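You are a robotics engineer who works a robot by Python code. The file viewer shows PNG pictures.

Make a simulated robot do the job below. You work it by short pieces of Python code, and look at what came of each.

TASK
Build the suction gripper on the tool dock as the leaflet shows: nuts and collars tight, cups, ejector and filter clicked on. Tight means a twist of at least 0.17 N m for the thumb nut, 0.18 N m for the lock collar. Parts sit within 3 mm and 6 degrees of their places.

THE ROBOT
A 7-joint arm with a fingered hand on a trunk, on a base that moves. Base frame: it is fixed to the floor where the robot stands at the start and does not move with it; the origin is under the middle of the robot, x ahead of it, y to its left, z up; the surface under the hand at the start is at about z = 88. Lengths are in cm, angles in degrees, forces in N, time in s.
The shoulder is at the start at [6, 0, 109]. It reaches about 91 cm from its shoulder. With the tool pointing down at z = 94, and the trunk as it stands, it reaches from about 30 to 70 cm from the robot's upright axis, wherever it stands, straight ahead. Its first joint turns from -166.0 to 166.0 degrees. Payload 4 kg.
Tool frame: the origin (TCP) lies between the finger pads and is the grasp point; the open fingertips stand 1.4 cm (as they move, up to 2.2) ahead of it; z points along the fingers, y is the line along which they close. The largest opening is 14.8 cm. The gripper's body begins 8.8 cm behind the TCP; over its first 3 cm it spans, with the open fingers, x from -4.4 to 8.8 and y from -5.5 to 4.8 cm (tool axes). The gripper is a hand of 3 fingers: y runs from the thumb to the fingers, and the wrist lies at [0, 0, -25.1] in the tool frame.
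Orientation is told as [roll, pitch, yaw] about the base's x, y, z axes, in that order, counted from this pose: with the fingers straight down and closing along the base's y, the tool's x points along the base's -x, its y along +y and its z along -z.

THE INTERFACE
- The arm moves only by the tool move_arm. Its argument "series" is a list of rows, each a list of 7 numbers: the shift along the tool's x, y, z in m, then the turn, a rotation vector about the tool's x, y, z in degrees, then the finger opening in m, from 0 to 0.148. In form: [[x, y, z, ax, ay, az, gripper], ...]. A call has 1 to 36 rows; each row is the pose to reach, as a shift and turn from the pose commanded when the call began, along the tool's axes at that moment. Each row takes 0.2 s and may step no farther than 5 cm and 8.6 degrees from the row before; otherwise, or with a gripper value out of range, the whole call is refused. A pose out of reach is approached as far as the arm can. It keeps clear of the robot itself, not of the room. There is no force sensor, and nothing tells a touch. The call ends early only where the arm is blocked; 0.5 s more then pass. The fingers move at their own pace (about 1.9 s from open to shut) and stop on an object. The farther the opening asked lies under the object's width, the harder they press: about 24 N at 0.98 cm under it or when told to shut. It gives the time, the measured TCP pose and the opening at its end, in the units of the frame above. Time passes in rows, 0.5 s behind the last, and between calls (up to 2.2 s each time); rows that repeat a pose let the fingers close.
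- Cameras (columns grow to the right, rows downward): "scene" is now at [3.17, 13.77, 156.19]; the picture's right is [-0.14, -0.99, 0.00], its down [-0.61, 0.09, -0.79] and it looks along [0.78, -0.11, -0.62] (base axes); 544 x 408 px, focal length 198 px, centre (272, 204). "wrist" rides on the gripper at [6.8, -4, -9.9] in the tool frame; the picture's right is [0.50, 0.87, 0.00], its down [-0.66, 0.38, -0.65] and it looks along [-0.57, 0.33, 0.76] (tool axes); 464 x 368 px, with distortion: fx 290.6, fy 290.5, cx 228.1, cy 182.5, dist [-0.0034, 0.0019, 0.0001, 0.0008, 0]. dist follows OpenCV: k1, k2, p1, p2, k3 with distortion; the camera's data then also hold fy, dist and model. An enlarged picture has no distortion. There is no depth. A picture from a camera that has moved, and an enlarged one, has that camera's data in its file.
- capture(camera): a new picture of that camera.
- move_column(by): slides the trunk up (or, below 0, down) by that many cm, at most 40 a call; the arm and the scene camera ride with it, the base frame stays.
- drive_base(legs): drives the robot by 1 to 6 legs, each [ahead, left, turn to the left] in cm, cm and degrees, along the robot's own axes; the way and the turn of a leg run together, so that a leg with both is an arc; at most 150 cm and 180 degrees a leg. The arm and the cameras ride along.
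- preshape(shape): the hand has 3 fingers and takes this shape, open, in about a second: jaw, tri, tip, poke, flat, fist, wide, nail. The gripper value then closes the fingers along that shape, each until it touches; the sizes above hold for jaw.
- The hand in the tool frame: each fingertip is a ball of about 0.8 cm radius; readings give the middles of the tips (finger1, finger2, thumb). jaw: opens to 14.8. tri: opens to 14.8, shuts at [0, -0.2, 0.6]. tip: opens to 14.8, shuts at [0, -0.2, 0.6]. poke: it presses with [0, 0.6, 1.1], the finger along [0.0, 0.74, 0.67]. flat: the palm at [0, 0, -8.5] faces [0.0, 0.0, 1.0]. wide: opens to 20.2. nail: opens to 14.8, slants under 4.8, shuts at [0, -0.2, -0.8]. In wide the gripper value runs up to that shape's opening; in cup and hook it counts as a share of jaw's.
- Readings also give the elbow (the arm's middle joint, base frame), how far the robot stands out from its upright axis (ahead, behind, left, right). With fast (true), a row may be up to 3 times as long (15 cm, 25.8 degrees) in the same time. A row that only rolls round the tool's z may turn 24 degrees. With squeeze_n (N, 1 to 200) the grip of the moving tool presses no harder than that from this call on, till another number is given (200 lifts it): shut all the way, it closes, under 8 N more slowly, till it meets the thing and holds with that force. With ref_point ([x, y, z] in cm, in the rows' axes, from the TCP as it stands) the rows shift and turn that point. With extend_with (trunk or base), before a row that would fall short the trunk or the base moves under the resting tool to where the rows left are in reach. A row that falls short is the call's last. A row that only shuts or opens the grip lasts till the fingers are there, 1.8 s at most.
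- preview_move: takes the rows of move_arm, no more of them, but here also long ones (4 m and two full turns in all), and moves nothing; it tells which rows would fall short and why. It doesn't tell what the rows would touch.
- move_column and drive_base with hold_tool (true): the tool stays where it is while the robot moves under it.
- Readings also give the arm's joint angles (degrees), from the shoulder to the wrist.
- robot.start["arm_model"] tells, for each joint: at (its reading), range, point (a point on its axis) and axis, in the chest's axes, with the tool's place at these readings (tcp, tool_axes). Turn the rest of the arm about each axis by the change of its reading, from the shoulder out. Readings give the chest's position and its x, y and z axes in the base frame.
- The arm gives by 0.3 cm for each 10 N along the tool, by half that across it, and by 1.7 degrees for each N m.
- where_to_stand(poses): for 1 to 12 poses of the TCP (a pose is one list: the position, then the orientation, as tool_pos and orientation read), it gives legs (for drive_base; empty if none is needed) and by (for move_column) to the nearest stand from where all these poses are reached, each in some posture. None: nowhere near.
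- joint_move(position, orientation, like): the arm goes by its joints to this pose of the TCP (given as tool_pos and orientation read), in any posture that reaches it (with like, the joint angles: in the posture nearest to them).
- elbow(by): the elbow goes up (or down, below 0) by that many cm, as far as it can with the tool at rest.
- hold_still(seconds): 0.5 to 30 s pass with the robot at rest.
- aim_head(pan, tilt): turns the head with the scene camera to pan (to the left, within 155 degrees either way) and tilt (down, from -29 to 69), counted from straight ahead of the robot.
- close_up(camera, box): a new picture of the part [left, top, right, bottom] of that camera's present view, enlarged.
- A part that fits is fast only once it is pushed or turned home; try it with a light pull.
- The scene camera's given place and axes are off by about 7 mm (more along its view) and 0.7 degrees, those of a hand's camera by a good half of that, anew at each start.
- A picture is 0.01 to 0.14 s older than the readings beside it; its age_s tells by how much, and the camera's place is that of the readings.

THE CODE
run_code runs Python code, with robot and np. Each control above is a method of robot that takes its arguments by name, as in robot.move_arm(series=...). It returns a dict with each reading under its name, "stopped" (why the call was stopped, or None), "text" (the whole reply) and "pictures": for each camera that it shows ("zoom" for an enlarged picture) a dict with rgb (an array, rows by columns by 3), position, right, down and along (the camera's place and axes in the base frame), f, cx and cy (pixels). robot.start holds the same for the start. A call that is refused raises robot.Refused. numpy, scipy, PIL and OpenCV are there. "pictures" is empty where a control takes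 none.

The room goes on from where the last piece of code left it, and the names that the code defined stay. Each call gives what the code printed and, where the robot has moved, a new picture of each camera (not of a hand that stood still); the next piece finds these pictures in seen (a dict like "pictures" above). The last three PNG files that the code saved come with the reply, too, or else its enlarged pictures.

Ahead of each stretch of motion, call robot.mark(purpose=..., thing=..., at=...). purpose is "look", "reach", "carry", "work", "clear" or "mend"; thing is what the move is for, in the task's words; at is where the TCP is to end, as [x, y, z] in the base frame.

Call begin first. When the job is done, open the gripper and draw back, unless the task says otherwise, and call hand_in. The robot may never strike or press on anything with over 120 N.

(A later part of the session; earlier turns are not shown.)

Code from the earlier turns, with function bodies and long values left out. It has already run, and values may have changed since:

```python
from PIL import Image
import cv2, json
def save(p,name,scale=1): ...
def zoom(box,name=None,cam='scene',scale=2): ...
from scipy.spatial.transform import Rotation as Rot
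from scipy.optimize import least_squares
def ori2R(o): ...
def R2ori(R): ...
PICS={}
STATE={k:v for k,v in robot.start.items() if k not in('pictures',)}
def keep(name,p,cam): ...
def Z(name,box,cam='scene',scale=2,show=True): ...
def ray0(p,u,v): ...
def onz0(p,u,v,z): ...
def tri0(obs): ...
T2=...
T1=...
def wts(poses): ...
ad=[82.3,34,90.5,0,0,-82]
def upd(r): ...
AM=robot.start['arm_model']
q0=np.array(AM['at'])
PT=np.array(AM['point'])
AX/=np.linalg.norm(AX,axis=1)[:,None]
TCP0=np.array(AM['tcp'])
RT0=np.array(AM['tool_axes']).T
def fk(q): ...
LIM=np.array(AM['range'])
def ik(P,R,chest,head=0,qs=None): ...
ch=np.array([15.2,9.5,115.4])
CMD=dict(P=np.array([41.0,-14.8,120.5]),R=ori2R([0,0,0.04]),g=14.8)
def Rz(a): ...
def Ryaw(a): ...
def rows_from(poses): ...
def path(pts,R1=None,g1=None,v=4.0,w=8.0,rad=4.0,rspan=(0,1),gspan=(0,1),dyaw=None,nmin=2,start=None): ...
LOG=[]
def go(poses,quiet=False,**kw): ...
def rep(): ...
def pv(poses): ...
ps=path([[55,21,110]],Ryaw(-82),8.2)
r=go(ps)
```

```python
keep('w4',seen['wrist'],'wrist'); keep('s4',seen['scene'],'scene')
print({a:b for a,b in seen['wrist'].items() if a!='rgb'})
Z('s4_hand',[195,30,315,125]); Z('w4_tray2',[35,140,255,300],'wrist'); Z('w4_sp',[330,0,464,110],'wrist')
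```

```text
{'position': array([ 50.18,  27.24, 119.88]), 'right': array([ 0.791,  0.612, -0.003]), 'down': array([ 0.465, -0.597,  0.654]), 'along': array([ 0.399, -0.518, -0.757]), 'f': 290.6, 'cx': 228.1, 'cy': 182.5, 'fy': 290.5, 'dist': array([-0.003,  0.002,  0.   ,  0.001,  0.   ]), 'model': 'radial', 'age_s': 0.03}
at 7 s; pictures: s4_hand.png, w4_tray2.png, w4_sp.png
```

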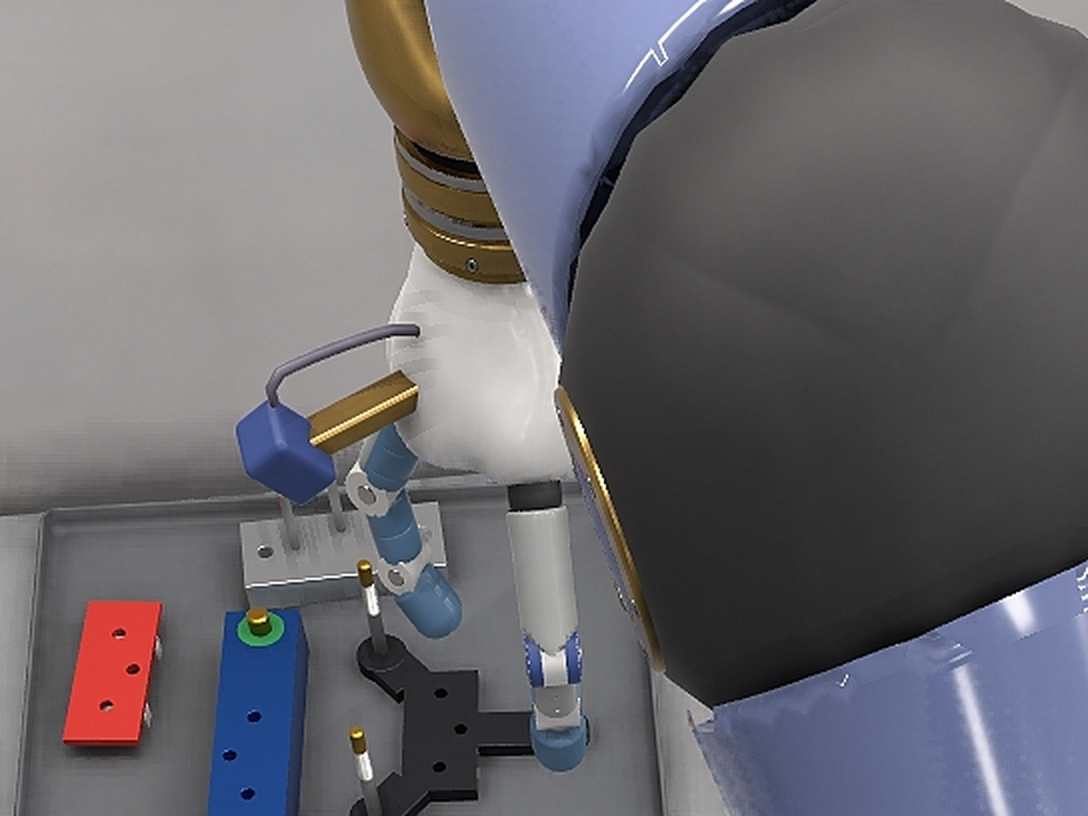

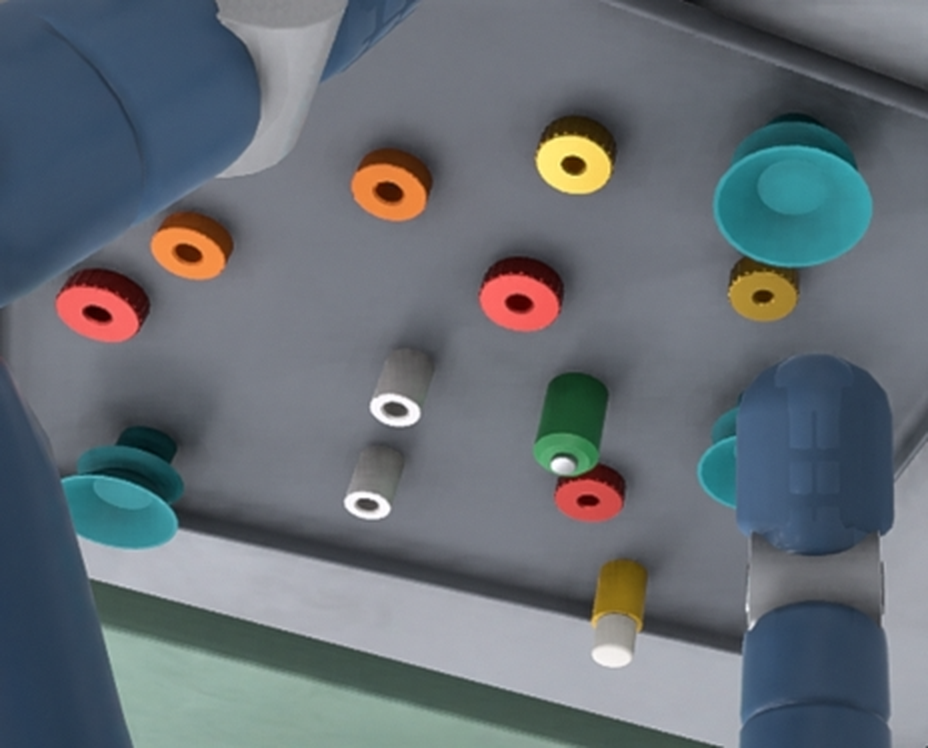

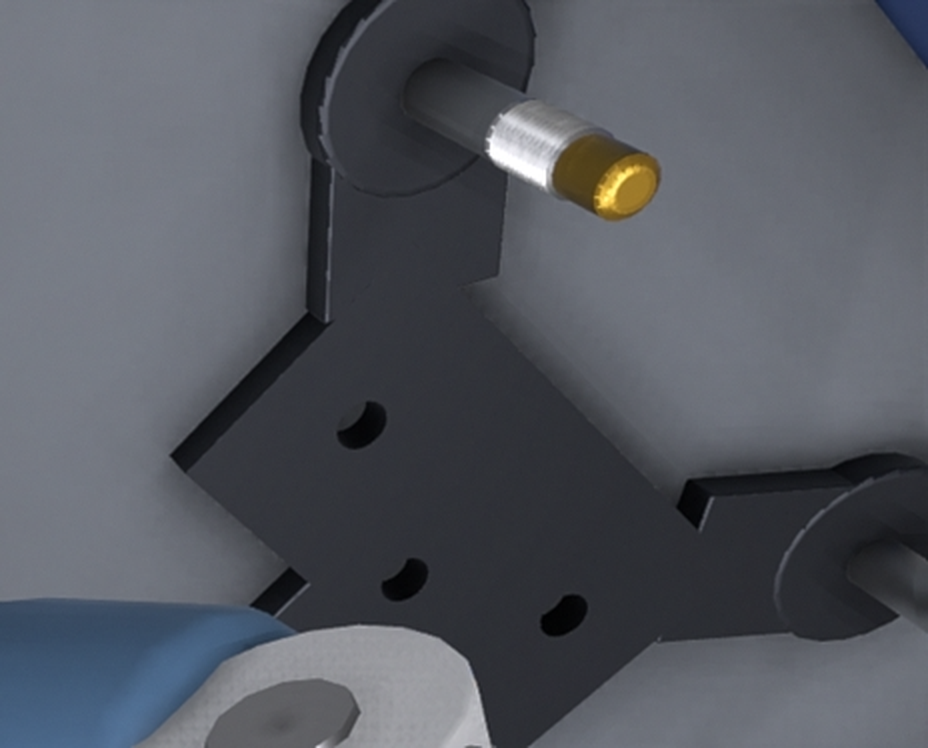

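```python
from scipy.ndimage import map_coordinates, gaussian_filter
CAL=dict(scene=np.zeros(6),wrist=np.zeros(6))   # dt (cm, camera axes), dr (deg)
NUI={}
def view_of(n): return n.split('_')[0]
def campose(n,cal=None,nui=None):
    p=PICS[n]; cal=CAL if cal is None else cal; nui=NUI if nui is None else nui
    if 'Rg' not in p:
        R=np.stack([p['right'],p['down'],p['along']],1); U,_,V=np.linalg.svd(R); p['Rg']=U@V
    R=p['Rg']; c=cal[p['cam']]; C=p['position']+R@c[:3]; R=R@Rot.from_rotvec(c[3:],degrees=True).as_matrix()
    d=nui.get(view_of(n))
    if d is not None:
        C=C+d[:3]; R=Rot.from_rotvec(d[3:],degrees=True).as_matrix()@R
    return C,R
def proj(n,X,pose=None):
    p=PICS[n]; C,R=campose(n) if pose is None else pose; Y=(np.array(X,float)-C)@R
    return np.stack([p['cx']+p['f']*Y[...,0]/Y[...,2],p['cy']+p.get('fy',p['f'])*Y[...,1]/Y[...,2]],-1)
def ray(n,u,v):
    p=PICS[n]; C,R=campose(n); u=np.asarray(u,float);v=np.asarray(v,float)
    d=np.stack([(u-p['cx'])/p['f'],(v-p['cy'])/p.get('fy',p['f']),np.ones_like(u)],-1)@R.T
    return C,d/np.linalg.norm(d,axis=-1,keepdims=True)
def onz(n,u,v,z):
    C,d=ray(n,u,v); return C+d*((z-C[2])/d[...,2])[...,None]
def onz2(n,u,v,z): return onz(n,u/2,v/2,z)
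def tri(obs):
    A=np.zeros((3,3));b=np.zeros(3);rs=[]
    for n,u,v in obs:
        o,d=ray(n,u/2,v/2); M=np.eye(3)-np.outer(d,d); A+=M;b+=M@o;rs.append((o,M))
    X=np.linalg.solve(A,b); return X,[round(float(np.linalg.norm(M@(X-o))),2) for o,M in rs]
OBS={}  # (pic,feature)->(u,v,sigma_px) continuous coords (pixel centre at +0.5)
def add(n,d,s=0.6):
    for k,(u,v) in d.items(): OBS[(n,k)]=(u/2,v/2,s)
add('s1_tray2',{k:v[0] for k,v in T2.items()}); add('w0_tray2',{k:v[1] for k,v in T2.items()})
add('s1_tray1',{k:v[0] for k,v in T1.items()}); add('w0_tray1',{k:v[1] for k,v in T1.items()})
add('s3_tray2',dict(colA=(711,598),or1=(591,567),or2=(415,674),or3=(421,481),wh1=(753,346),wh2=(615,375),wh3=(271,569),colB=(455,370),colC=(633,231),nut1=(302,398),nut2=(319,249),green=(551,243)))
add('s3_tray1',dict(h1=(662,497),h2=(691,444),h3=(664,394),adBig=(633,172),adSmall=(418,196),bh1=(402,426),bh2=(369,481),bh3=(394,534),gh1=(214,310),gh2=(234,360),gh3=(196,411),stemA=(825,320),stemB=(546,447),stemC=(556,213),gport=(407,285)))
add('w3_tray1',dict(h1=(395,260),h2=(320,292),h3=(298,340),adBig=(149,515),adSmall=(339,555),bh1=(579,407),bh2=(657,378),bh3=(690,330),gh1=(581,530),gh2=(612,492),gh3=(684,468),stemA=(226,384),stemB=(588,374),stemC=(352,542),gport=(465,513)))
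add('w4_tray2',dict(colA=(97,313),or1=(188,253),or3=(389,191),wh1=(367,504),wh2=(395,409),colB=(518,302),colC=(588,500),nut1=(573,165),nut2=(763,296),green=(563,464),filt=(611,655)))
add('w4_sp',dict(h1=(361,425),h2=(405,580),h3=(564,615),stemB=(632,188)))
GROUPS=[['colA','colB','colC'],['or1','or2','or3'],['wh1','wh2','wh3'],['nut1','nut2'],['h1','h2','h3'],['stemA','stemB','stemC'],['bh1','bh2','bh3'],['gh1','gh2','gh3'],['adBig','adSmall']]
PTS={}
NSIG={}
def bundle(extra=None,verbose=True):
    from scipy.sparse import lil_matrix
    cnt={}
    for (n,k) in OBS: cnt.setdefault(k,set()).add(view_of(n))
    F=[k for k in cnt if len(cnt[k])>=2]; V=sorted({view_of(n) for n,k in OBS if k in F})
    for k in F:
        if k not in PTS: PTS[k]=tri([(n,2*o[0],2*o[1]) for (n,kk),o in OBS.items() if kk==k])[0]
    byp={}
    for (n,k),o in OBS.items():
        if k in F: byp.setdefault(n,[]).append((F.index(k),)+o)
    byp={n:np.array(v) for n,v in byp.items()}
    x0=np.r_[CAL['scene'],CAL['wrist'],np.concatenate([NUI.get(v,np.zeros(6)) for v in V]),np.concatenate([PTS[k] for k in F])]
    def un(x):
        return dict(scene=x[:6],wrist=x[6:12]),{v:x[12+6*i:18+6*i] for i,v in enumerate(V)},x[12+6*len(V):].reshape(-1,3)
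    def res(x):
        cal,nui,X=un(x); r=[]
        for n,a in byp.items():
            r.append(((proj(n,X[a[:,0].astype(int)],campose(n,cal,nui))-a[:,1:3])/a[:,3:4]).ravel())
        r.append(cal['scene']/[.5,.5,.8,.5,.5,.5]); r.append(cal['wrist']/[.3,.3,.4,.3,.3,.3])
        for v in V: r.append(nui[v]/NSIG.get(v,np.array([.05,.05,.05,.08,.08,.08])))
        for g in GROUPS:
            z=np.array([X[F.index(k),2] for k in g if k in F])
            if len(z)>1: r.append((z-z.mean())/0.01)
        if extra: r.append(np.array(extra({k:X[i] for i,k in enumerate(F)},cal)))
        return np.concatenate(r)
    s=least_squares(res,x0,loss='soft_l1',f_scale=2.0)
    cal,nui,X=un(s.x); CAL.update(cal); NUI.update(nui); PTS.update({k:X[i] for i,k in enumerate(F)})
    sd=np.sqrt(np.diag(np.linalg.inv(s.jac.T@s.jac)))
    if verbose:
        print('scene',cal['scene'],'+-',sd[:6]);print('wrist',cal['wrist'],'+-',sd[6:12])
        for v in V: print(v,nui[v])
        for n,a in byp.items():
            e=np.linalg.norm(proj(n,X[a[:,0].astype(int)])-a[:,1:3],axis=1); print(n,'rms %.2f'%np.sqrt((e**2).mean()),'worst',F[int(a[e.argmax(),0])],round(e.max(),1))
    return F,sd[12+6*len(V):].reshape(-1,3)
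F,sd=bundle()
for k,s in zip(F,sd): print(k,PTS[k].round(2),s.round(2))
```

```text
scene [ 0.023 -0.122 -0.114  0.496 -0.112 -0.374] +- [0.185 0.204 0.27  0.117 0.107 0.134]
wrist [-0.012  0.026  0.035  0.027 -0.246  0.194] +- [0.123 0.223 0.211 0.092 0.137 0.132]
s1 [-0.006  0.003  0.004 -0.014  0.009  0.022]
s3 [ 0.002 -0.006 -0.004 -0.001 -0.027 -0.014]
w0 [-0.016  0.007 -0.022  0.007  0.084  0.005]
w3 [ 0.02  -0.007 -0.003 -0.023 -0.025 -0.061]
w4 [-0.     0.002  0.026 -0.05  -0.018  0.032]
s1_tray2 rms 0.35 worst filt 0.8
w0_tray2 rms 0.30 worst nut2 0.6
s1_tray1 rms 0.28 worst pin 0.5
w0_tray1 rms 0.33 worst adSmall 0.6
s3_tray2 rms 0.23 worst green 0.4
s3_tray1 rms 0.32 worst stemC 0.5
w3_tray1 rms 0.27 worst stemB 0.5
w4_tray2 rms 0.45 worst green 1.0
w4_sp rms 0.18 worst stemB 0.3
colA [ 48.74 -12.7   89.66] [0.09 0.09 0.35]
or1 [50.3  -7.99 89.55] [0.09 0.08 0.34]
or2 [45.08 -0.42 89.55] [0.09 0.09 0.34]
or3 [54.55 -1.29 89.55] [0.08 0.08 0.34]
wh1 [ 60.49 -15.46  90.96] [0.09 0.09 0.34]
wh2 [58.93 -9.44 90.96] [0.08 0.08 0.34]
wh3 [49.09  5.34 90.96] [0.09 0.09 0.34]
colB [60.26 -3.11 89.66] [0.08 0.08 0.35]
colC [ 68.03 -11.56  89.66] [0.09 0.08 0.35]
nut1 [58.64  3.51 89.8 ] [0.08 0.08 0.35]
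nut2 [66.78  2.43 89.8 ] [0.09 0.08 0.35]
green [64.74 -6.97 92.27] [0.09 0.08 0.34]
filt [ 72.53 -16.46  92.72] [0.12 0.09 0.35]
stemA [71.49 22.18 94.98] [0.12 0.1  0.35]
stemB [65.42 31.77 94.98] [0.13 0.12 0.35]
stemC [76.72 32.26 94.98] [0.15 0.13 0.35]
h1 [68.58 28.6  89.59] [0.13 0.12 0.36]
h2 [71.22 27.63 89.59] [0.13 0.11 0.36]
h3 [73.74 28.85 89.59] [0.14 0.12 0.36]
adBig [84.61 30.63 90.39] [0.19 0.13 0.37]
adSmall [83.24 39.05 90.39] [0.2  0.15 0.37]
studR [84.23 32.25 95.55] [0.2  0.15 0.36]
pin [84.92 34.96 94.04] [0.21 0.16 0.37]
studL [83.31 37.26 95.58] [0.2  0.16 0.36]
gport [76.33 38.39 92.24] [0.18 0.15 0.37]
bh1 [70.14 38.12 91.38] [0.16 0.14 0.36]
bh2 [67.5  39.1  91.39] [0.16 0.15 0.36]
bh3 [64.98 37.91 91.39] [0.15 0.14 0.36]
gh1 [77.39 46.51 90.08] [0.2  0.17 0.38]
gh2 [74.8  45.41 90.09] [0.19 0.17 0.38]
gh3 [72.23 46.52 90.08] [0.19 0.18 0.38]
at 7 s; pictures: none, as the robot has not moved
```

```python
zt=88.3
E=np.array([onz2('s2_body',u,v,zt) for u,v in [(0,255),(400,208),(720,170)]]); print('edge',E)
print('wall',[onz2('s3_tray1',u,v,zt).round(1) for u,v in [(0,150),(100,141),(950,66),(1088,54)]])
print('tray1 rim',[onz2('s3_tray1',u,v,89.6).round(1) for u,v in [(112,140),(930,95),(985,705),(62,765)]])
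print('tray2 rim',[onz2('s3_tray2',u,v,89.6).round(1) for u,v in [(75,148),(722,24),(1018,605),(282,772)]])
a=onz2('s2_slot',738,262,92.5); l=onz2('s2_slot2',172,330,92.5); o,d=ray('s2_slot',428/2,265/2); print('slot',a,l,o+d*(a[1]-o[1])/d[1])
print('outline',[onz2('s2_body',u,v,90)[:2].round(1).tolist() for u,v in [(313,540),(330,385),(380,275),(450,208),(530,190),(600,205),(650,235),(790,520),(805,700)]])
print('adapter top',[onz2('s3_tray1',u,v,90.39).round(2) for u,v in [(384,156),(660,126),(673,212),(390,244)]])
print('gasket top',[onz2('s3_tray1',u,v,90.08).round(2) for u,v in [(173,266),(274,266),(243,459),(137,459)]])
print('manifold top',[onz2('s3_tray1',u,v,91.39).round(2) for u,v in [(364,280),(467,279),(438,699),(327,700)]])
save(PICS['s3_dock'],'s3_dock.png',2)
for s in ([15,0],[15,15],[22.5,15]): pass
print(wts([[78,20,92,0,0,0]])); print(wts([[80,10,92,0,0,0]])); print(wts([[74,45,92,0,0,0]])); print(wts([[77,-10,92,0,0,0]]))
```

```text
edge [[ 17.398  49.124  88.3  ]
 [ 21.863  14.844  88.3  ]
 [ 25.632 -13.801  88.3  ]]
wall [array([88.3, 57.3, 88.3]), array([88.8, 53.3, 88.3]), array([93.5, 18.1, 88.3]), array([94.2, 12.3, 88.3])]
tray1 rim [array([87.2, 52.1, 89.6]), array([90. , 18.9, 89.6]), array([58.9, 16.3, 89.6]), array([56. , 49.3, 89.6])]
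tray2 rim [array([72.8, 13.1, 89.6]), array([ 80.6, -17. ,  89.6]), array([ 48.5, -25.2,  89.6]), array([40.5,  5.1, 89.6])]
slot [-9.565 -9.193 92.5  ] [-9.897  9.08  92.5  ] [-11.396  -9.193  81.427]
outline [[-4.4, 21.1], [6.6, 20.3], [15.4, 16.5], [21.3, 10.6], [23.0, 3.6], [21.7, -2.3], [19.0, -6.2], [-2.9, -14.0], [-14.1, -13.0]]
adapter top [array([85.41, 40.64, 90.39]), array([87.17, 29.69, 90.39]), array([82.4 , 28.89, 90.39]), array([80.6 , 39.91, 90.39])]
gasket top [array([79.73, 48.43, 90.08]), array([79.76, 44.46, 90.08]), array([69.84, 44.43, 90.08]), array([69.82, 48.44, 90.08])]
manifold top [array([77.52, 40.35, 91.39]), array([77.6 , 36.4 , 91.39]), array([57.48, 35.6 , 91.39]), array([57.41, 39.51, 91.39])]
legs: [[22.5, 15.0, 0.0], [0.0, 0.0, 15.0]]
by: -20.0
legs: [[22.5, 0.0, 0.0]]
by: -20.0
legs: [[22.5, 30.0, 0.0], [0.0, 0.0, 15.0]]
by: -20.0
legs: [[22.5, 0.0, 0.0]]
by: -20.0
at 7 s; pictures: scene, wrist, s3_dock.png
```

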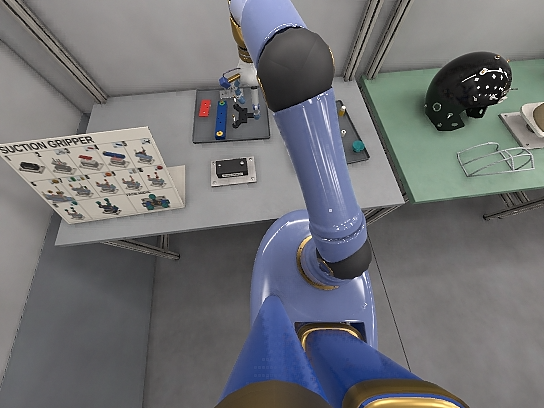

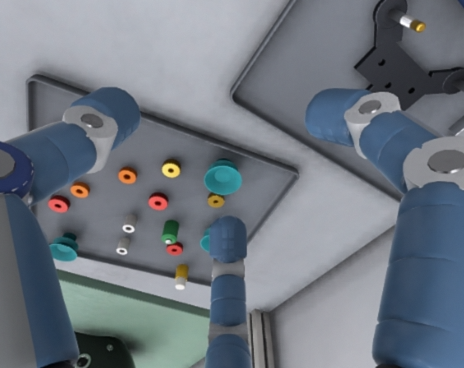

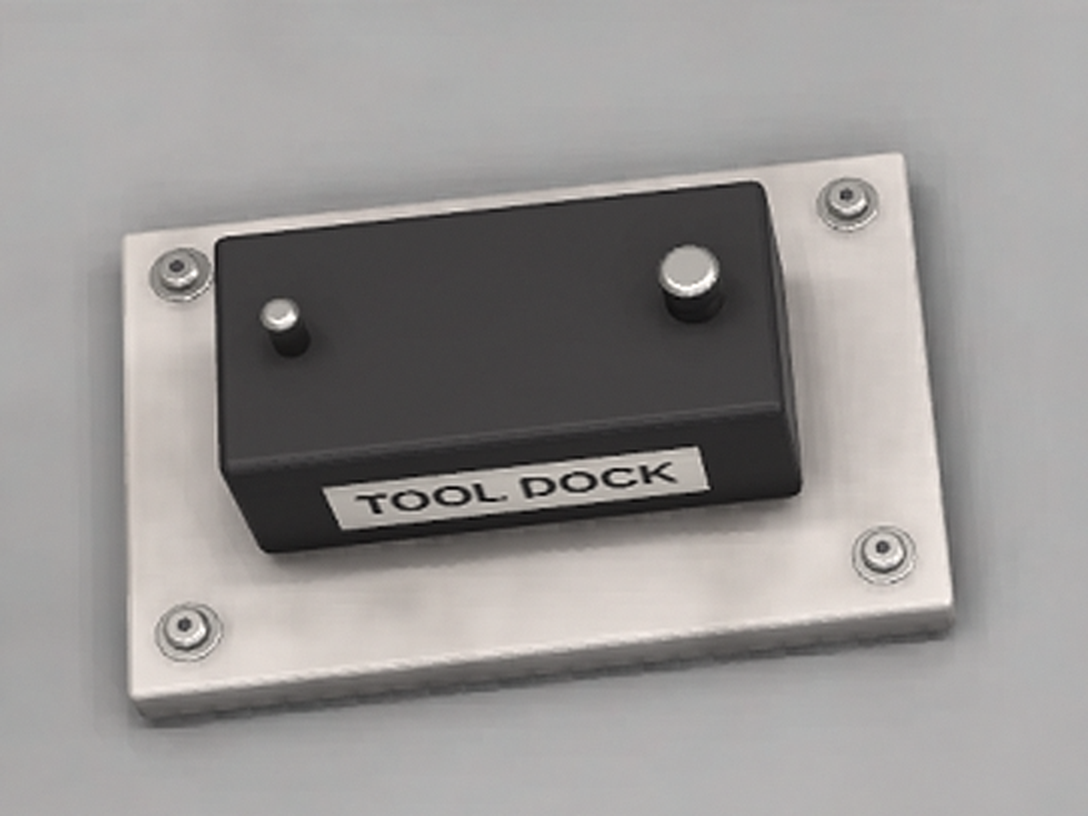

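```python
print('dock plate',[onz2('s3_dock',u,v,89.3).round(1) for u,v in [(123,236),(903,153),(952,603),(130,697)]])
print('dock top',[onz2('s3_dock',u,v,93.3).round(1) for u,v in [(215,241),(764,181),(782,403),(223,464)]])
robot.mark(purpose='reach',thing='adapter plate',at=[70.4,33,110])
c0=np.array(STATE['chest position'])
r=upd(robot.drive_base(legs=[[15.3,12.0,0]])); print(r['text'])
```

```text
dock plate [array([46.5, 40.6, 89.3]), array([48.9, 22.9, 89.3]), array([37.2, 21.3, 89.3]), array([34.8, 39. , 89.3])]
dock top [array([43.7, 37.1, 93.3]), array([45.3, 25.4, 93.3]), array([39.8, 24.7, 93.3]), array([38.2, 36.3, 93.3])]
time: 9.0
tool_pos: [70.42, 32.96, 109.77]
orientation: [-0.1, -0.2, -82.2]
opening: 8.16
shape: jaw
fingertips: [[4.22, 2.45, 0.59], [-4.24, 2.37, 0.61], [-0.04, -4.9, 0.66]]
joint angles: [-37.8, 35.0, -23.4, 74.7, 13.6, 73.2, 6.5]
elbow: [39.68, 24.3, 140.8]
trunk travel left (down, up): [-58.9, 0.1]
robot x, y, heading: [15.66, 11.9, -0.1]
stands out: [60.7, 33.1, 33.1, 32.6]
chest position: [15.49, 11.91, 115.38]
chest axes: [[1.0, 0.0002, -0.0011], [-0.0002, 1.0, -0.0011], [0.0011, 0.0011, 1.0]]
head pan, tilt: [-0.1, 68.8]
at 9 s; pictures: scene, wrist
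```

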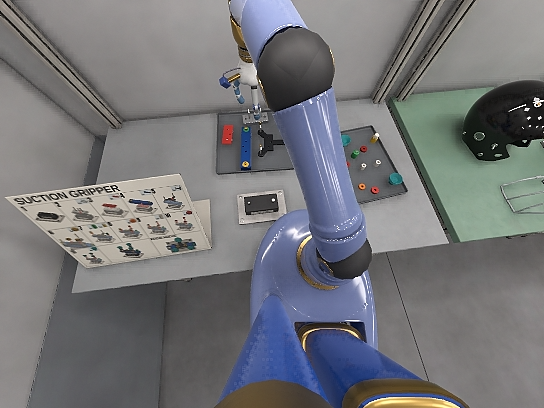

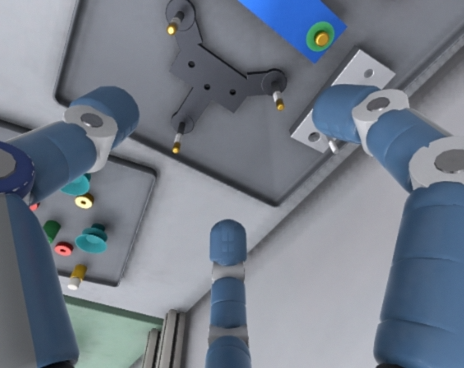

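```python
def cmd_from_preview():
    """commanded pose as the controller has it, from previews (nothing moves)"""
    import re
    def tips(s):
        t=robot.preview_move(series=[list(s)+[0,0,0,CMD['g']/100]])['text'].split('\n')[-1]
        return np.array(json.loads(t[t.index('[['):]))
    ft=np.array(STATE['fingertips']); ax=[]
    for k in range(3):
        e=np.zeros(3); e[k]=3.0
        ax.append((tips(e)-tips(-e)).mean(0)/600)
    R=np.array(ax).T; U,_,V=np.linalg.svd(R); R=U@V
    rng=np.random.default_rng(0); Ps=[]
    for i in range(6):
        s=rng.uniform(-.01,.01,3); Ps.append((tips(s)-(ft+100*s)@R.T).mean(0))
    return np.mean(Ps,0),R
P,R=cmd_from_preview(); print(P,R2ori(R))
CMD['P'],CMD['R']=P,R
keep('w5',robot.capture(camera='wrist')['pictures']['wrist'],'wrist'); keep('s5',robot.capture(camera='scene')['pictures']['scene'],'scene')
Z('w5_sp',[130,0,310,160],'wrist'); Z('w5_ad',[275,10,425,165],'wrist'); Z('s5_tray1',[205,100,300,178]); Z('s5_dock',[230,184,292,230],show=False); Z('s5_tray2',[335,120,415,205],show=False)
```

```text
Traceback (most recent call last):
  File "code21", line 17, in <module>
    P,R=cmd_from_preview(); print(P,R2ori(R))
        ~~~~~~~~~~~~~~~~^^
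  File "code21", line 11, in cmd_from_preview
    ax.append((tips(e)-tips(-e)).mean(0)/600)
               ~~~~^^^
  File "code21", line 6, in tips
    t=robot.preview_move(series=[list(s)+[0,0,0,CMD['g']/100]])['text'].split('\n')[-1]
      ~~~~~~~~~~~~~~~~~~^^^^^^^^^^^^^^^^^^^^^^^^^^^^^^^^^^^^^^^
Refused: 3.0 is not a number from -1.5 to 1.5
at 9 s; pictures: none, as the robot has not moved
```

```python
def cmd_from_preview():
    def tips(s):
        t=robot.preview_move(series=[[float(x) for x in s]+[0,0,0,CMD['g']/100]])['text'].split('\n')[-1]
        return np.array(json.loads(t[t.index('[['):]))
    ft=np.array(STATE['fingertips']); ax=[]
    for k in range(3):
        e=np.zeros(3); e[k]=1.4
        ax.append((tips(e)-tips(-e)).mean(0)/280)
    R=np.array(ax).T; U,_,V=np.linalg.svd(R); R=U@V
    rng=np.random.default_rng(0); Ps=[]
    for i in range(4):
        s=rng.uniform(-.01,.01,3); Ps.append((tips(s)-(ft+100*s)@R.T).mean(0))
    return np.mean(Ps,0),R
import time; t0=time.time()
P,R=cmd_from_preview(); print(P,R2ori(R),time.time()-t0)
CMD['P'],CMD['R']=P,R
keep('w5',robot.capture(camera='wrist')['pictures']['wrist'],'wrist'); keep('s5',robot.capture(camera='scene')['pictures']['scene'],'scene')
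Z('w5_sp',[130,0,310,160],'wrist'); Z('w5_ad',[275,10,425,165],'wrist'); Z('s5_tray1',[205,100,300,178]); Z('s5_dock',[230,184,292,230],show=False); Z('s5_tray2',[335,120,415,205],show=False)
```

```text
[ 70.368  32.86  109.962] [ -0.102  -0.14  -82.213] 9.591024398803711
at 9 s; pictures: scene, wrist, w5_sp.png, w5_ad.png, s5_tray1.png
```

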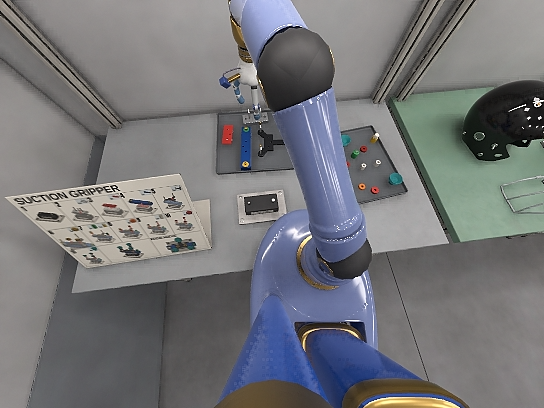

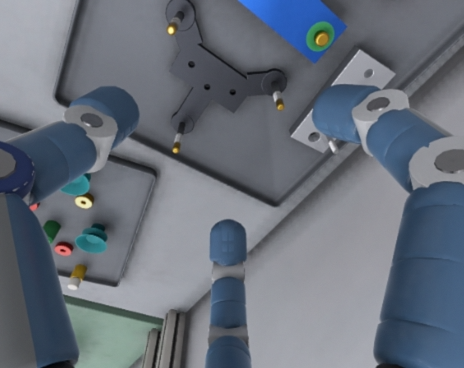

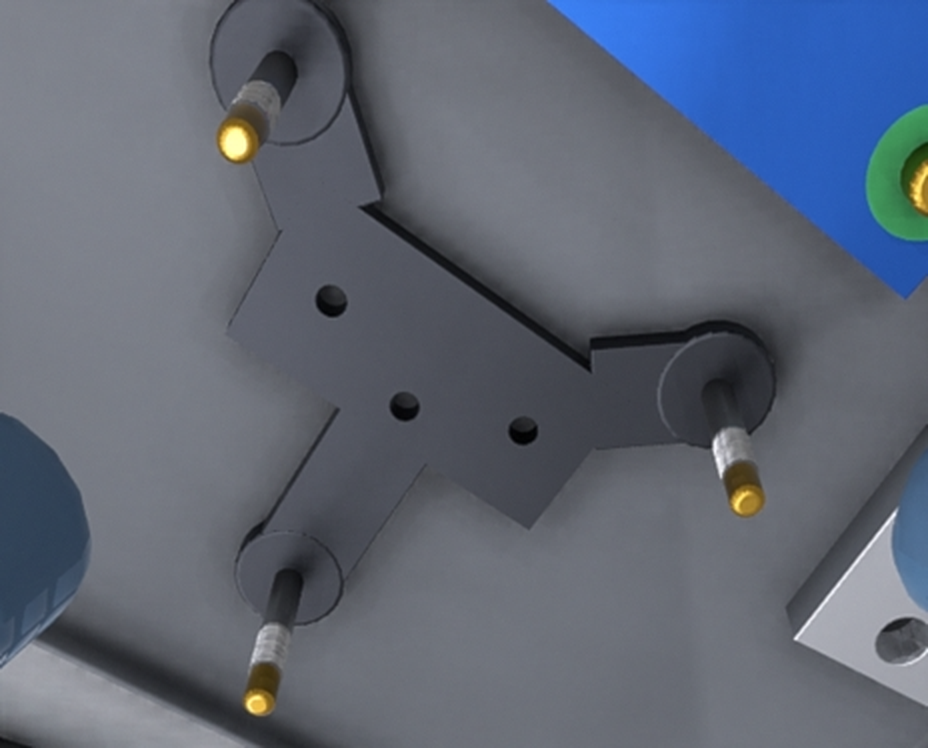

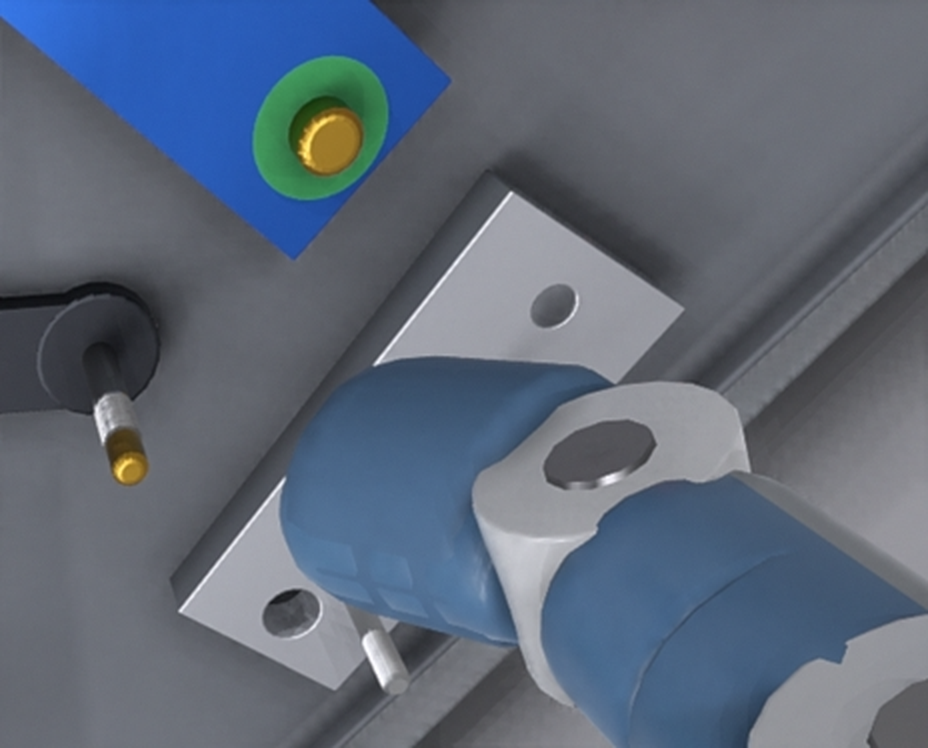

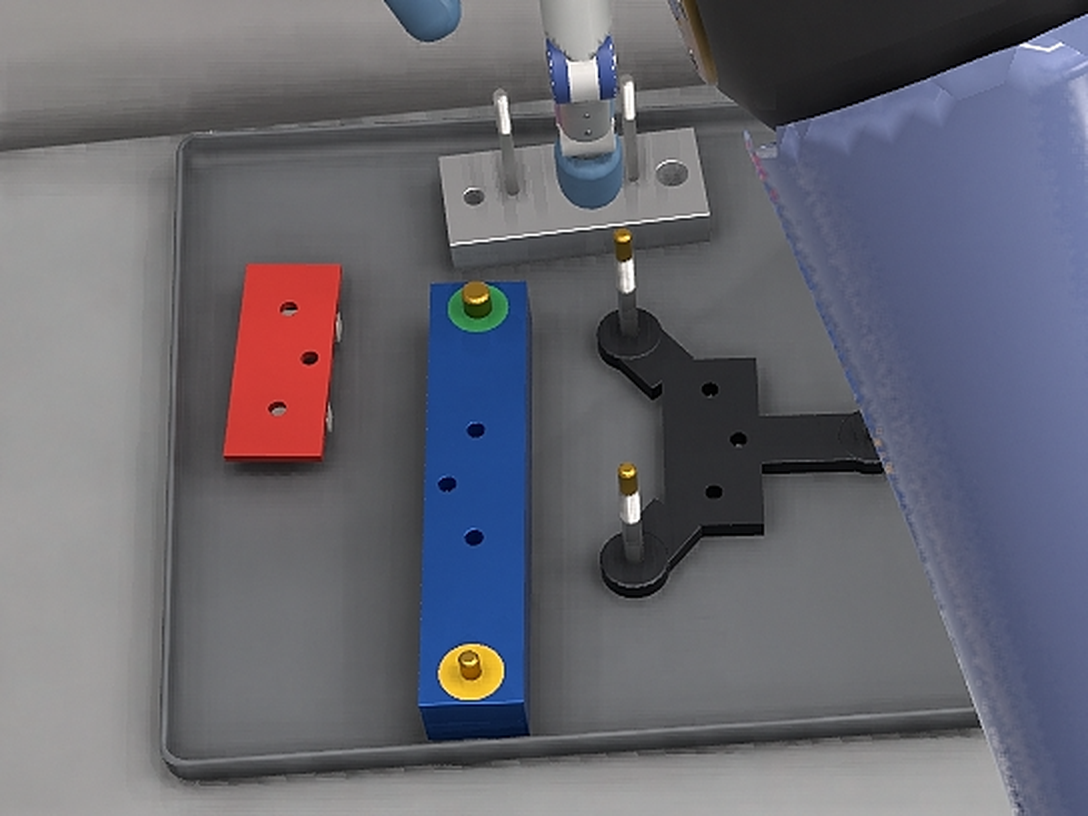

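```python
def fitcirc(n,X,r,search=3.0,it=3,ang=None,draw=None,free_r=True,sig=0.8):
    """fit a level circle to image edges; returns centre (on the plane z=X[2]), radius, rms px, used share"""
    p=PICS[n]; im=gaussian_filter(np.asarray(p['rgb'],float),(sig,sig,0)); X=np.array(X,float)
    th=np.radians(np.arange(0,360,5.)) if ang is None else np.radians(np.asarray(ang,float))
    for k in range(it):
        C=X+r*np.stack([np.cos(th),np.sin(th),0*th],1); uv=proj(n,C)
        T=proj(n,X+r*np.stack([np.cos(th+.01),np.sin(th+.01),0*th],1))-uv; N=np.stack([T[:,1],-T[:,0]],1); N/=np.linalg.norm(N,axis=1)[:,None]
        s=np.arange(-search,search+.01,.1) if k==0 else np.arange(-min(search,2.5),min(search,2.5)+.01,.1)
        Q=uv[:,None]+N[:,None]*s[None,:,None]
        def samp(Q): return np.stack([map_coordinates(im[...,c],[Q[...,1]-.5,Q[...,0]-.5],order=1,mode='nearest') for c in range(3)],-1)
        G=np.linalg.norm(samp(Q+.6*N[:,None])-samp(Q-.6*N[:,None]),axis=-1)
        j=G.argmax(1); g=G.max(1); E=Q[np.arange(len(th)),j]
        H,W=im.shape[:2]
        ok=(j>0)&(j<len(s)-1)&(g>max(2.5,.2*np.median(g)))&(E[:,0]>1)&(E[:,0]<W-1)&(E[:,1]>1)&(E[:,1]<H-1)
        if ok.sum()<8: return X,r,99,0
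        B=onz(n,E[ok,0],E[ok,1],X[2]); sc=np.linalg.norm(X-campose(n)[0])/p['f']
        f=least_squares(lambda c:np.r_[(np.linalg.norm(B[:,:2]-c[:2],axis=1)-c[2])/sc,(c[2]-r)/sc*(0.01 if free_r else 30)],[X[0],X[1],r],loss='cauchy',f_scale=.4)
        X[:2]=f.x[:2]; r=f.x[2]; e=f.fun[:-1]
    inl=np.abs(e)<1.0
    return X,r,float(np.sqrt((e[inl]**2).mean())) if inl.any() else 99,float(inl.sum()/len(th))
def overlay(n,circles=(),pts=(),lines=(),name=None,scale=2,crop=None):
    im=np.ascontiguousarray(np.array(Image.fromarray(np.asarray(PICS[n]['rgb']).astype(np.uint8)).resize((PICS[n]['rgb'].shape[1]*scale,PICS[n]['rgb'].shape[0]*scale),Image.LANCZOS)))
    th=np.radians(np.arange(0,360,10.))
    for c in circles:
        X,r=c[:2]; col=c[2] if len(c)>2 else (255,0,255)
        for u,v in proj(n,np.array(X)+r*np.stack([np.cos(th),np.sin(th),0*th],1))*scale-.5: cv2.circle(im,(int(round(u*16)),int(round(v*16))),16,col,-1,cv2.LINE_AA,4)
    for X in pts:
        u,v=proj(n,X)*scale-.5; cv2.drawMarker(im,(int(round(u)),int(round(v))),(0,255,0),cv2.MARKER_CROSS,10,1)
    for L in lines:
        uv=proj(n,np.array(L))*scale-.5; cv2.polylines(im,[np.round(uv*16).astype(np.int32)],False,(0,255,255),1,cv2.LINE_AA,4)
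    if crop: im=im[crop[1]:crop[3],crop[0]:crop[2]]
    Image.fromarray(im).save((name or n)+'.png')
add('w5_sp',dict(h1=(331,301),h2=(404,406),h3=(523,430),stemA=(259,704),stemB=(236,142),stemC=(746,500)))
add('w5_ad',dict(gport=(332,142),adSmall=(554,305),adBig=(292,613),stemC=(128,467),adNL=(511,192),adFL=(684,308),adNR=(180,611),adFR=(335,689),mFL=(451,80),mFR=(295,260),studR=(397,685)))
add('s5_tray1',dict(h1=(714,492),h2=(738,439),h3=(710,389),adBig=(671,173),adSmall=(473,196),bh1=(475,430),bh2=(446,484),bh3=(474,537),gh1=(289,309),gh2=(309,358),gh3=(277,408),stemB=(627,469),stemC=(623,235),gport=(476,290),adFL=(439,157),adFR=(694,128),adNR=(709,211),adNL=(448,246),mFL=(430,283),mFR=(526,282)))
add('s3_tray1',dict(adFL=(384,156),adFR=(660,126),adNR=(673,212),adNL=(390,244),mFL=(364,280),mFR=(467,279)))
GROUPS[6]+=['mFL','mFR']; GROUPS[8]+=['adFL','adFR','adNL','adNR']
for v in('w5','s5'): NSIG[v]=np.array([.05,.05,.05,.08,.08,.08])
F,sd=bundle()
for k,s in zip(F,sd):
    if k[0:2] in('ad','st','h1','gh','bh','pi'): print(k,PTS[k].round(2),s.round(2))
print('floor at adapter',tri([('w5_ad',489,169),('s5_tray1',453,266)]),tri([('w5_ad',170,582),('s5_tray1',709,240)]))
```

```text
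scene [-0.051  0.011 -0.152  0.533 -0.111 -0.3  ] +- [0.171 0.185 0.256 0.096 0.093 0.116]
wrist [ 0.017 -0.106  0.109  0.019 -0.35   0.288] +- [0.112 0.209 0.204 0.076 0.11  0.111]
s1 [-0.003  0.015  0.013 -0.016 -0.019  0.042]
s3 [-0.001 -0.01  -0.006  0.004 -0.011 -0.011]
s5 [-0.009 -0.004 -0.004  0.003  0.008 -0.028]
w0 [-0.019 -0.    -0.022 -0.013  0.065  0.015]
w3 [ 0.024 -0.008  0.001 -0.03  -0.043 -0.049]
w4 [ 0.057  0.018  0.036  0.005 -0.097  0.096]
w5 [-0.046 -0.011 -0.017 -0.02   0.043 -0.09 ]
s1_tray2 rms 0.37 worst filt 0.8
w0_tray2 rms 0.30 worst nut2 0.6
s1_tray1 rms 0.39 worst adBig 0.7
w0_tray1 rms 0.41 worst adSmall 0.9
s3_tray2 rms 0.23 worst green 0.4
s3_tray1 rms 0.46 worst mFR 1.2
w3_tray1 rms 0.28 worst stemB 0.5
w4_tray2 rms 0.47 worst green 1.0
w4_sp rms 0.32 worst h1 0.4
w5_sp rms 0.52 worst stemA 1.0
w5_ad rms 0.47 worst stemC 0.7
s5_tray1 rms 0.51 worst adNL 1.3
stemA [71.69 22.21 94.74] [0.09 0.09 0.3 ]
stemB [65.58 31.86 94.75] [0.1 0.1 0.3]
stemC [76.91 32.33 94.74] [0.1 0.1 0.3]
h1 [68.79 28.69 89.3 ] [0.09 0.1  0.31]
adBig [84.88 30.69 90.11] [0.12 0.1  0.31]
adSmall [83.51 39.16 90.11] [0.13 0.12 0.31]
studR [84.59 32.35 95.28] [0.12 0.11 0.3 ]
pin [85.23 35.06 93.77] [0.15 0.13 0.31]
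studL [83.61 37.37 95.32] [0.15 0.13 0.31]
bh1 [70.39 38.27 91.08] [0.11 0.12 0.31]
bh2 [67.74 39.26 91.08] [0.11 0.12 0.31]
bh3 [65.21 38.06 91.08] [0.11 0.12 0.31]
gh1 [77.68 46.66 89.78] [0.14 0.14 0.31]
gh2 [75.09 45.58 89.78] [0.14 0.14 0.31]
gh3 [72.5  46.69 89.78] [0.14 0.14 0.31]
adNL [80.87 40.01 90.11] [0.13 0.12 0.31]
adFL [85.72 40.77 90.11] [0.13 0.12 0.31]
adNR [82.67 29.03 90.11] [0.11 0.1  0.31]
adFR [87.46 29.79 90.11] [0.12 0.1  0.31]
floor at adapter (array([80.71 , 40.021, 89.02 ]), [0.0, 0.0]) (array([82.627, 29.033, 88.632]), [0.05, 0.05])
at 9 s; pictures: none, as the robot has not moved
```

```python
def toolpose(n):
    """tool pose belonging to a wrist picture (from its given camera data, with the fitted per-view correction)"""
    p=PICS[n]; campose(n); R=p['Rg']@RCT.T; P=p['position']-R@PCT
    d=NUI.get(view_of(n))
    if d is not None:
        Q=Rot.from_rotvec(d[3:],degrees=True).as_matrix(); P=p['position']+d[:3]+Q@(P-p['position']); R=Q@R
    return P,R
# nominal mount from the pictures and readings
ms=[]
for n in('w0','w3','w4','w5'):
    p=PICS[n]; campose(n); Rt=ori2R(p['state']['orientation']); ms.append((Rt.T@(p['position']-p['state']['tool_pos']),Rot.from_matrix(Rt.T@p['Rg']).as_rotvec())); print(ms[-1])
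PCT=np.mean([m[0] for m in ms],0); RCT=Rot.from_rotvec(np.mean([m[1] for m in ms],0)).as_matrix(); print(PCT,RCT)
def sphere_outline(n,X,r):
    C,_=campose(n); d=X-C; L=np.linalg.norm(d); d/=L; a=np.cross(d,[0,0,1.]); a/=np.linalg.norm(a); b=np.cross(d,a)
    th=np.linspace(0,2*np.pi,40); return X-d*r*r/L+r*np.sqrt(1-r*r/L/L)*(np.outer(np.cos(th),a)+np.outer(np.sin(th),b))
P,R=toolpose('w5'); tips=[P+R@t for t in np.array(STATE['fingertips'])]
for i,t in enumerate(tips):
    u,v=proj('w5',t); n='w5_tip%d'%i; h=(55 if i!=1 else 40); Z(n,[u-h,v-h*.79,u+h,v+h*.79],'wrist',show=False)
    overlay(n,pts=[t],lines=[sphere_outline(n,t,.8),sphere_outline(n,t,1.0)])
```

```text
(array([  6.797,  -3.818, -10.11 ]), array([-0.645, -0.374,  1.001]))
(array([  6.787,  -3.868, -10.02 ]), array([-0.644, -0.371,  1.001]))
(array([ 6.922, -4.015, -9.962]), array([-0.643, -0.374,  1.001]))
(array([  6.9  ,  -3.781, -10.138]), array([-0.644, -0.373,  1.001]))
[  6.851  -3.871 -10.057] [[ 0.5   -0.656 -0.566]
 [ 0.866  0.379  0.326]
 [ 0.001 -0.653  0.757]]
at 9 s; pictures: w5_tip0.png, w5_tip1.png, w5_tip2.png
```

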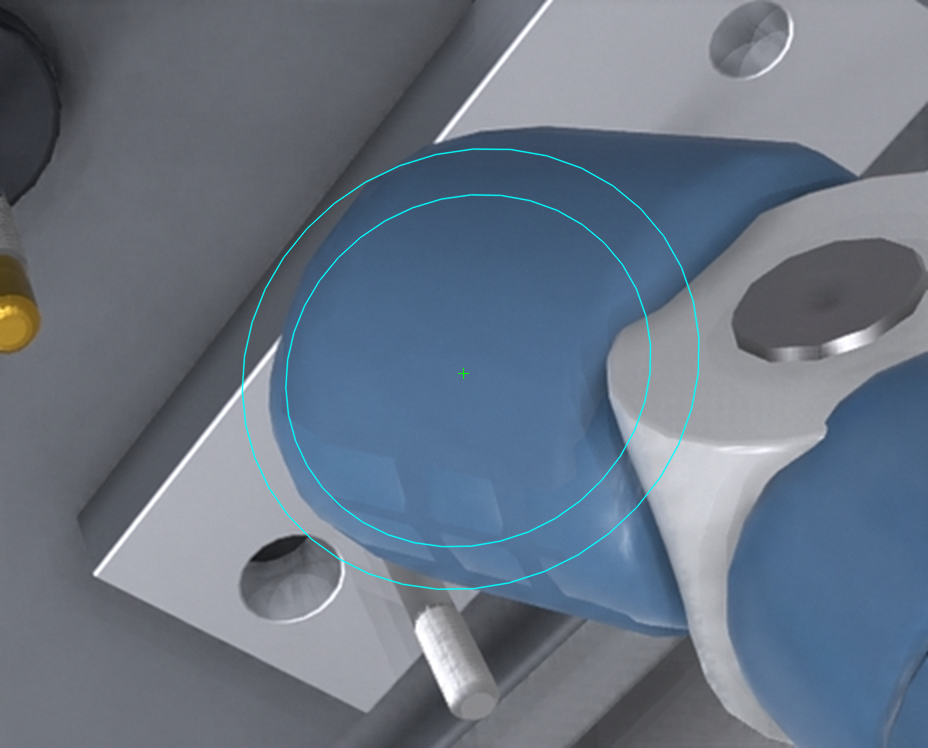

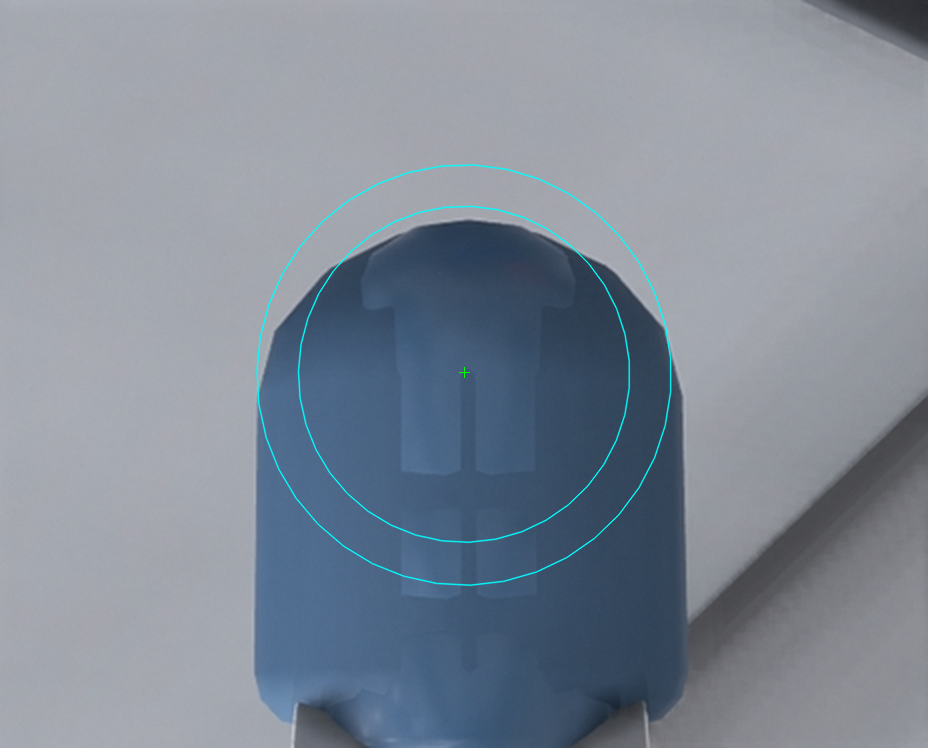

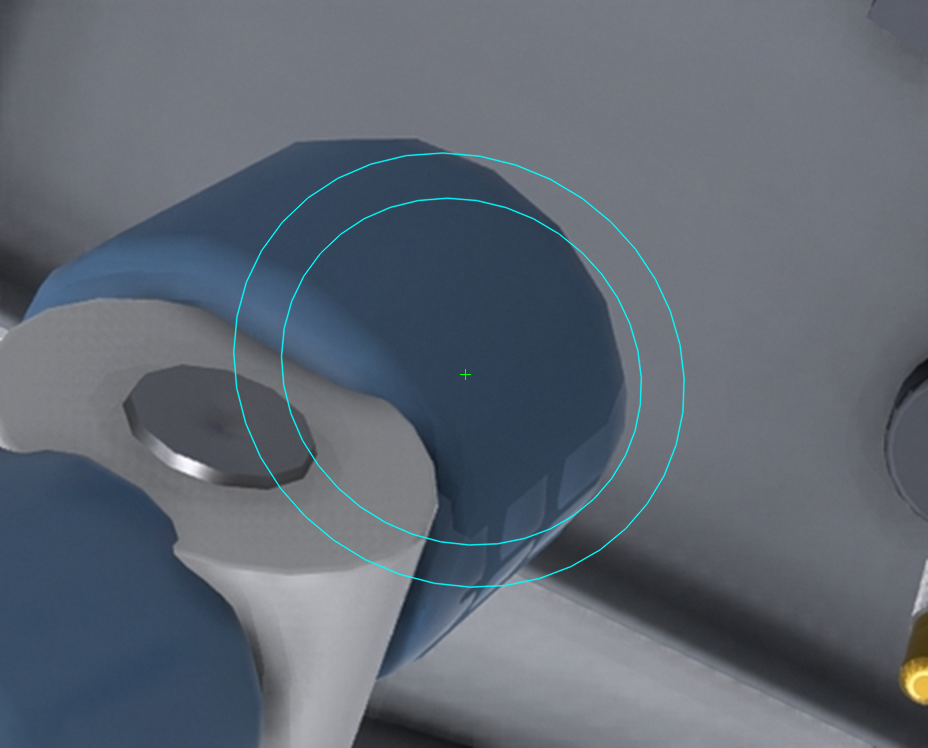

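```python
PCT=np.array([6.84,-3.95,-9.94])
for n in('w0','w3','w4','w5'):
    P,R=toolpose(n); print(n,P,R2ori(R),PICS[n]['state']['tool_pos'])
def zbelow(n,X,u,v):
    f=least_squares(lambda z:proj(n,[X[0],X[1],z[0]])-[u/2,v/2],[X[2]]); return round(f.x[0],2)
print('floor',zbelow('s5_tray1',PTS['adNL'],453,266),zbelow('s5_tray1',PTS['adNR'],709,240),zbelow('w5_ad',PTS['adNL'],489,169),zbelow('w5_ad',PTS['adNR'],170,582),zbelow('s3_tray1',PTS['adNR'],676,245),zbelow('w5_tip0',PTS['adNR'],78,520))
print('spider',zbelow('w4_sp',onz2('w4_sp',186,472,89.3),171,457), zbelow('s5_tray1',onz2('s5_tray1',763,523,89.3),762,534))
print('manifold',zbelow('w3_tray1',onz2('w3_tray1',397,497,91.08),377,437))
for k,r0 in (('adSmall',.45),('adBig',.65)): print(k,fitcirc('w5_ad',PTS[k],r0,5))
for k in('h1','h2','h3'): print(k,fitcirc('w5_sp',PTS[k],.33,4))
for k in('stemA','stemB','stemC'): print(k,fitcirc('w5_sp',PTS[k]-[0,0,.1],.33,4))
cen=np.mean([PTS[k] for k in('adNL','adFL','adNR','adFR')],0); e=PTS['adSmall']-PTS['adBig']; a=np.degrees(np.arctan2(-e[0],e[1])); print(cen,a,np.linalg.norm(e))
nn=np.array([np.cos(np.radians(a)),np.sin(np.radians(a)),0]); tt=np.array([-nn[1],nn[0],0])
th=4.5
Rg=Rot.from_rotvec(-tt*th,degrees=True).as_matrix()@Ryaw(a-90)
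thumb=cen-nn*(2.44+.8)+tt*.6; thumb[2]=89.42
Pg=thumb-Rg@np.array([0,-4.32,.6]); print(Pg,R2ori(Rg))
ps=path([Pg+[-1.2,-.2,8.5],Pg],Rg,9.3,v=3.2,rad=4,rspan=(0,.6),gspan=(0,.5)); pv(ps)
```

```text
w0 [ 41.086 -14.698 114.219] [ 0.004 -0.011  0.097] [41.06, -14.83, 114.07]
w3 [ 41.052 -14.734 120.598] [0.025 0.036 0.084] [40.98, -14.81, 120.52]
w4 [ 55.094  21.008 109.99 ] [  0.032  -0.098 -82.132] [55.1, 20.91, 109.93]
w5 [ 70.516  33.019 109.95 ] [ -0.153  -0.228 -82.276] [70.42, 32.96, 109.77]
floor 88.86 88.54 88.69 88.66 88.6 88.58
spider 88.63 88.58
manifold 88.49
adSmall (array([83.498, 39.128, 90.109]), np.float64(0.4505905844758434), 0.18596891672751015, 1.0)
adBig (array([84.853, 30.661, 90.111]), np.float64(0.6849423495795309), 0.2847100840968576, 1.0)
h1 (array([68.814, 28.7  , 89.297]), np.float64(0.3434958777043237), 0.17892574935288233, 1.0)
h2 (array([71.451, 27.714, 89.297]), np.float64(0.3433953778547839), 0.1774753902716851, 1.0)
h3 (array([73.991, 28.922, 89.299]), np.float64(0.34129147265428356), 0.18947611488542757, 1.0)
stemA (array([71.707, 22.048, 94.644]), np.float64(0.23930601077176775), 0.3660612267920468, 1.0)
stemB (array([65.557, 31.788, 94.645]), np.float64(0.22875263726101433), 0.35591112767995764, 0.9861111111111112)
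stemC (array([77.017, 32.336, 94.643]), np.float64(0.3138809617567173), 0.3602739868660383, 0.7361111111111112)
[84.178 34.901 90.109] 9.144629561162242 8.57420178914936
[85.09  35.656 90.357] [  4.5     0.    -80.855]
12 rows; every row is in reach
fingertips at the last pose, as now bent (base frame): [[86.8, 40.2, 89.9], [88.2, 31.9, 89.9], [80.3, 34.9, 89.4]]
at 9 s; pictures: scene, wrist
```

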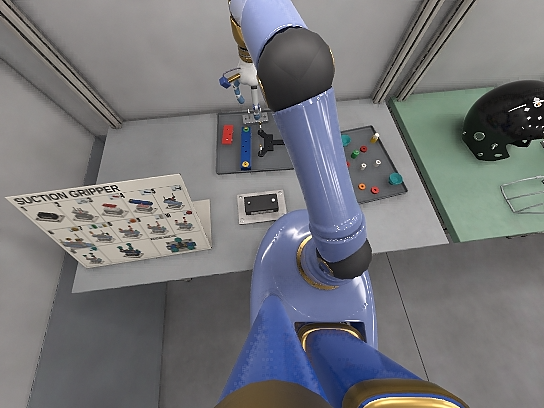

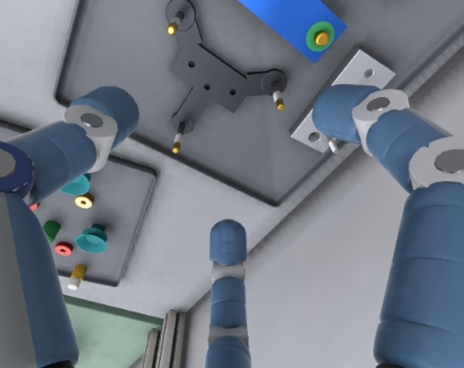

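```python
robot.mark(purpose='reach',thing='adapter plate',at=Pg.round(1).tolist())
r=go(ps)
NV=[5]
def snap(scene=False):
    NV[0]+=1; n='w%d'%NV[0]; keep(n,robot.capture(camera='wrist')['pictures']['wrist'],'wrist')
    if scene: keep('s%d'%NV[0],robot.capture(camera='scene')['pictures']['scene'],'scene')
    P,R=toolpose(n); PICS[n]['cmd']=dict(CMD)
    print(n,'tool',P,'-cmd',P-CMD['P'],'rot',Rot.from_matrix(R@CMD['R'].T).as_rotvec(degrees=True)); return n
def ZX(n,suffix,X,h,show=True,cam=None):
    """enlarge round a 3-D point, h = half width in px"""
    p=PICS[n]; H,W=p['rgb'].shape[:2]; u,v=proj(n,X); k=H/W
    u=np.clip(u,h,W-h); v=np.clip(v,h*k,H-h*k); m=n+'_'+suffix
    Z(m,[u-h,v-h*k,u+h,v+h*k],p['cam'],show=show); return m
n=snap(True)
Z(n+'_all',[60,20,420,305],'wrist'); ZX('s6','ad',cen,32)
```

```text
t 11.9 pos [84.98, 35.56, 90.36] err [-0.11 -0.1   0.  ] ori [4.5, 0.1, -81.2] cmd [  4.5   -0.   -80.86] open 9.18 
  tips [[4.77, 2.76, 0.58], [-4.72, 2.52, 0.67], [-0.02, -5.35, 0.67]] q [-24.3, 79.1, -18.1, 23.4, 17.5, 74.2, 8.3] chest [15.22, 11.76, 115.32]
w6 tool [85.042 35.626 90.35 ] -cmd [-0.047 -0.03  -0.007] rot [-0.008  0.015 -0.19 ]
at 12 s; pictures: scene, wrist, w6_all.png, s6_ad.png
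```

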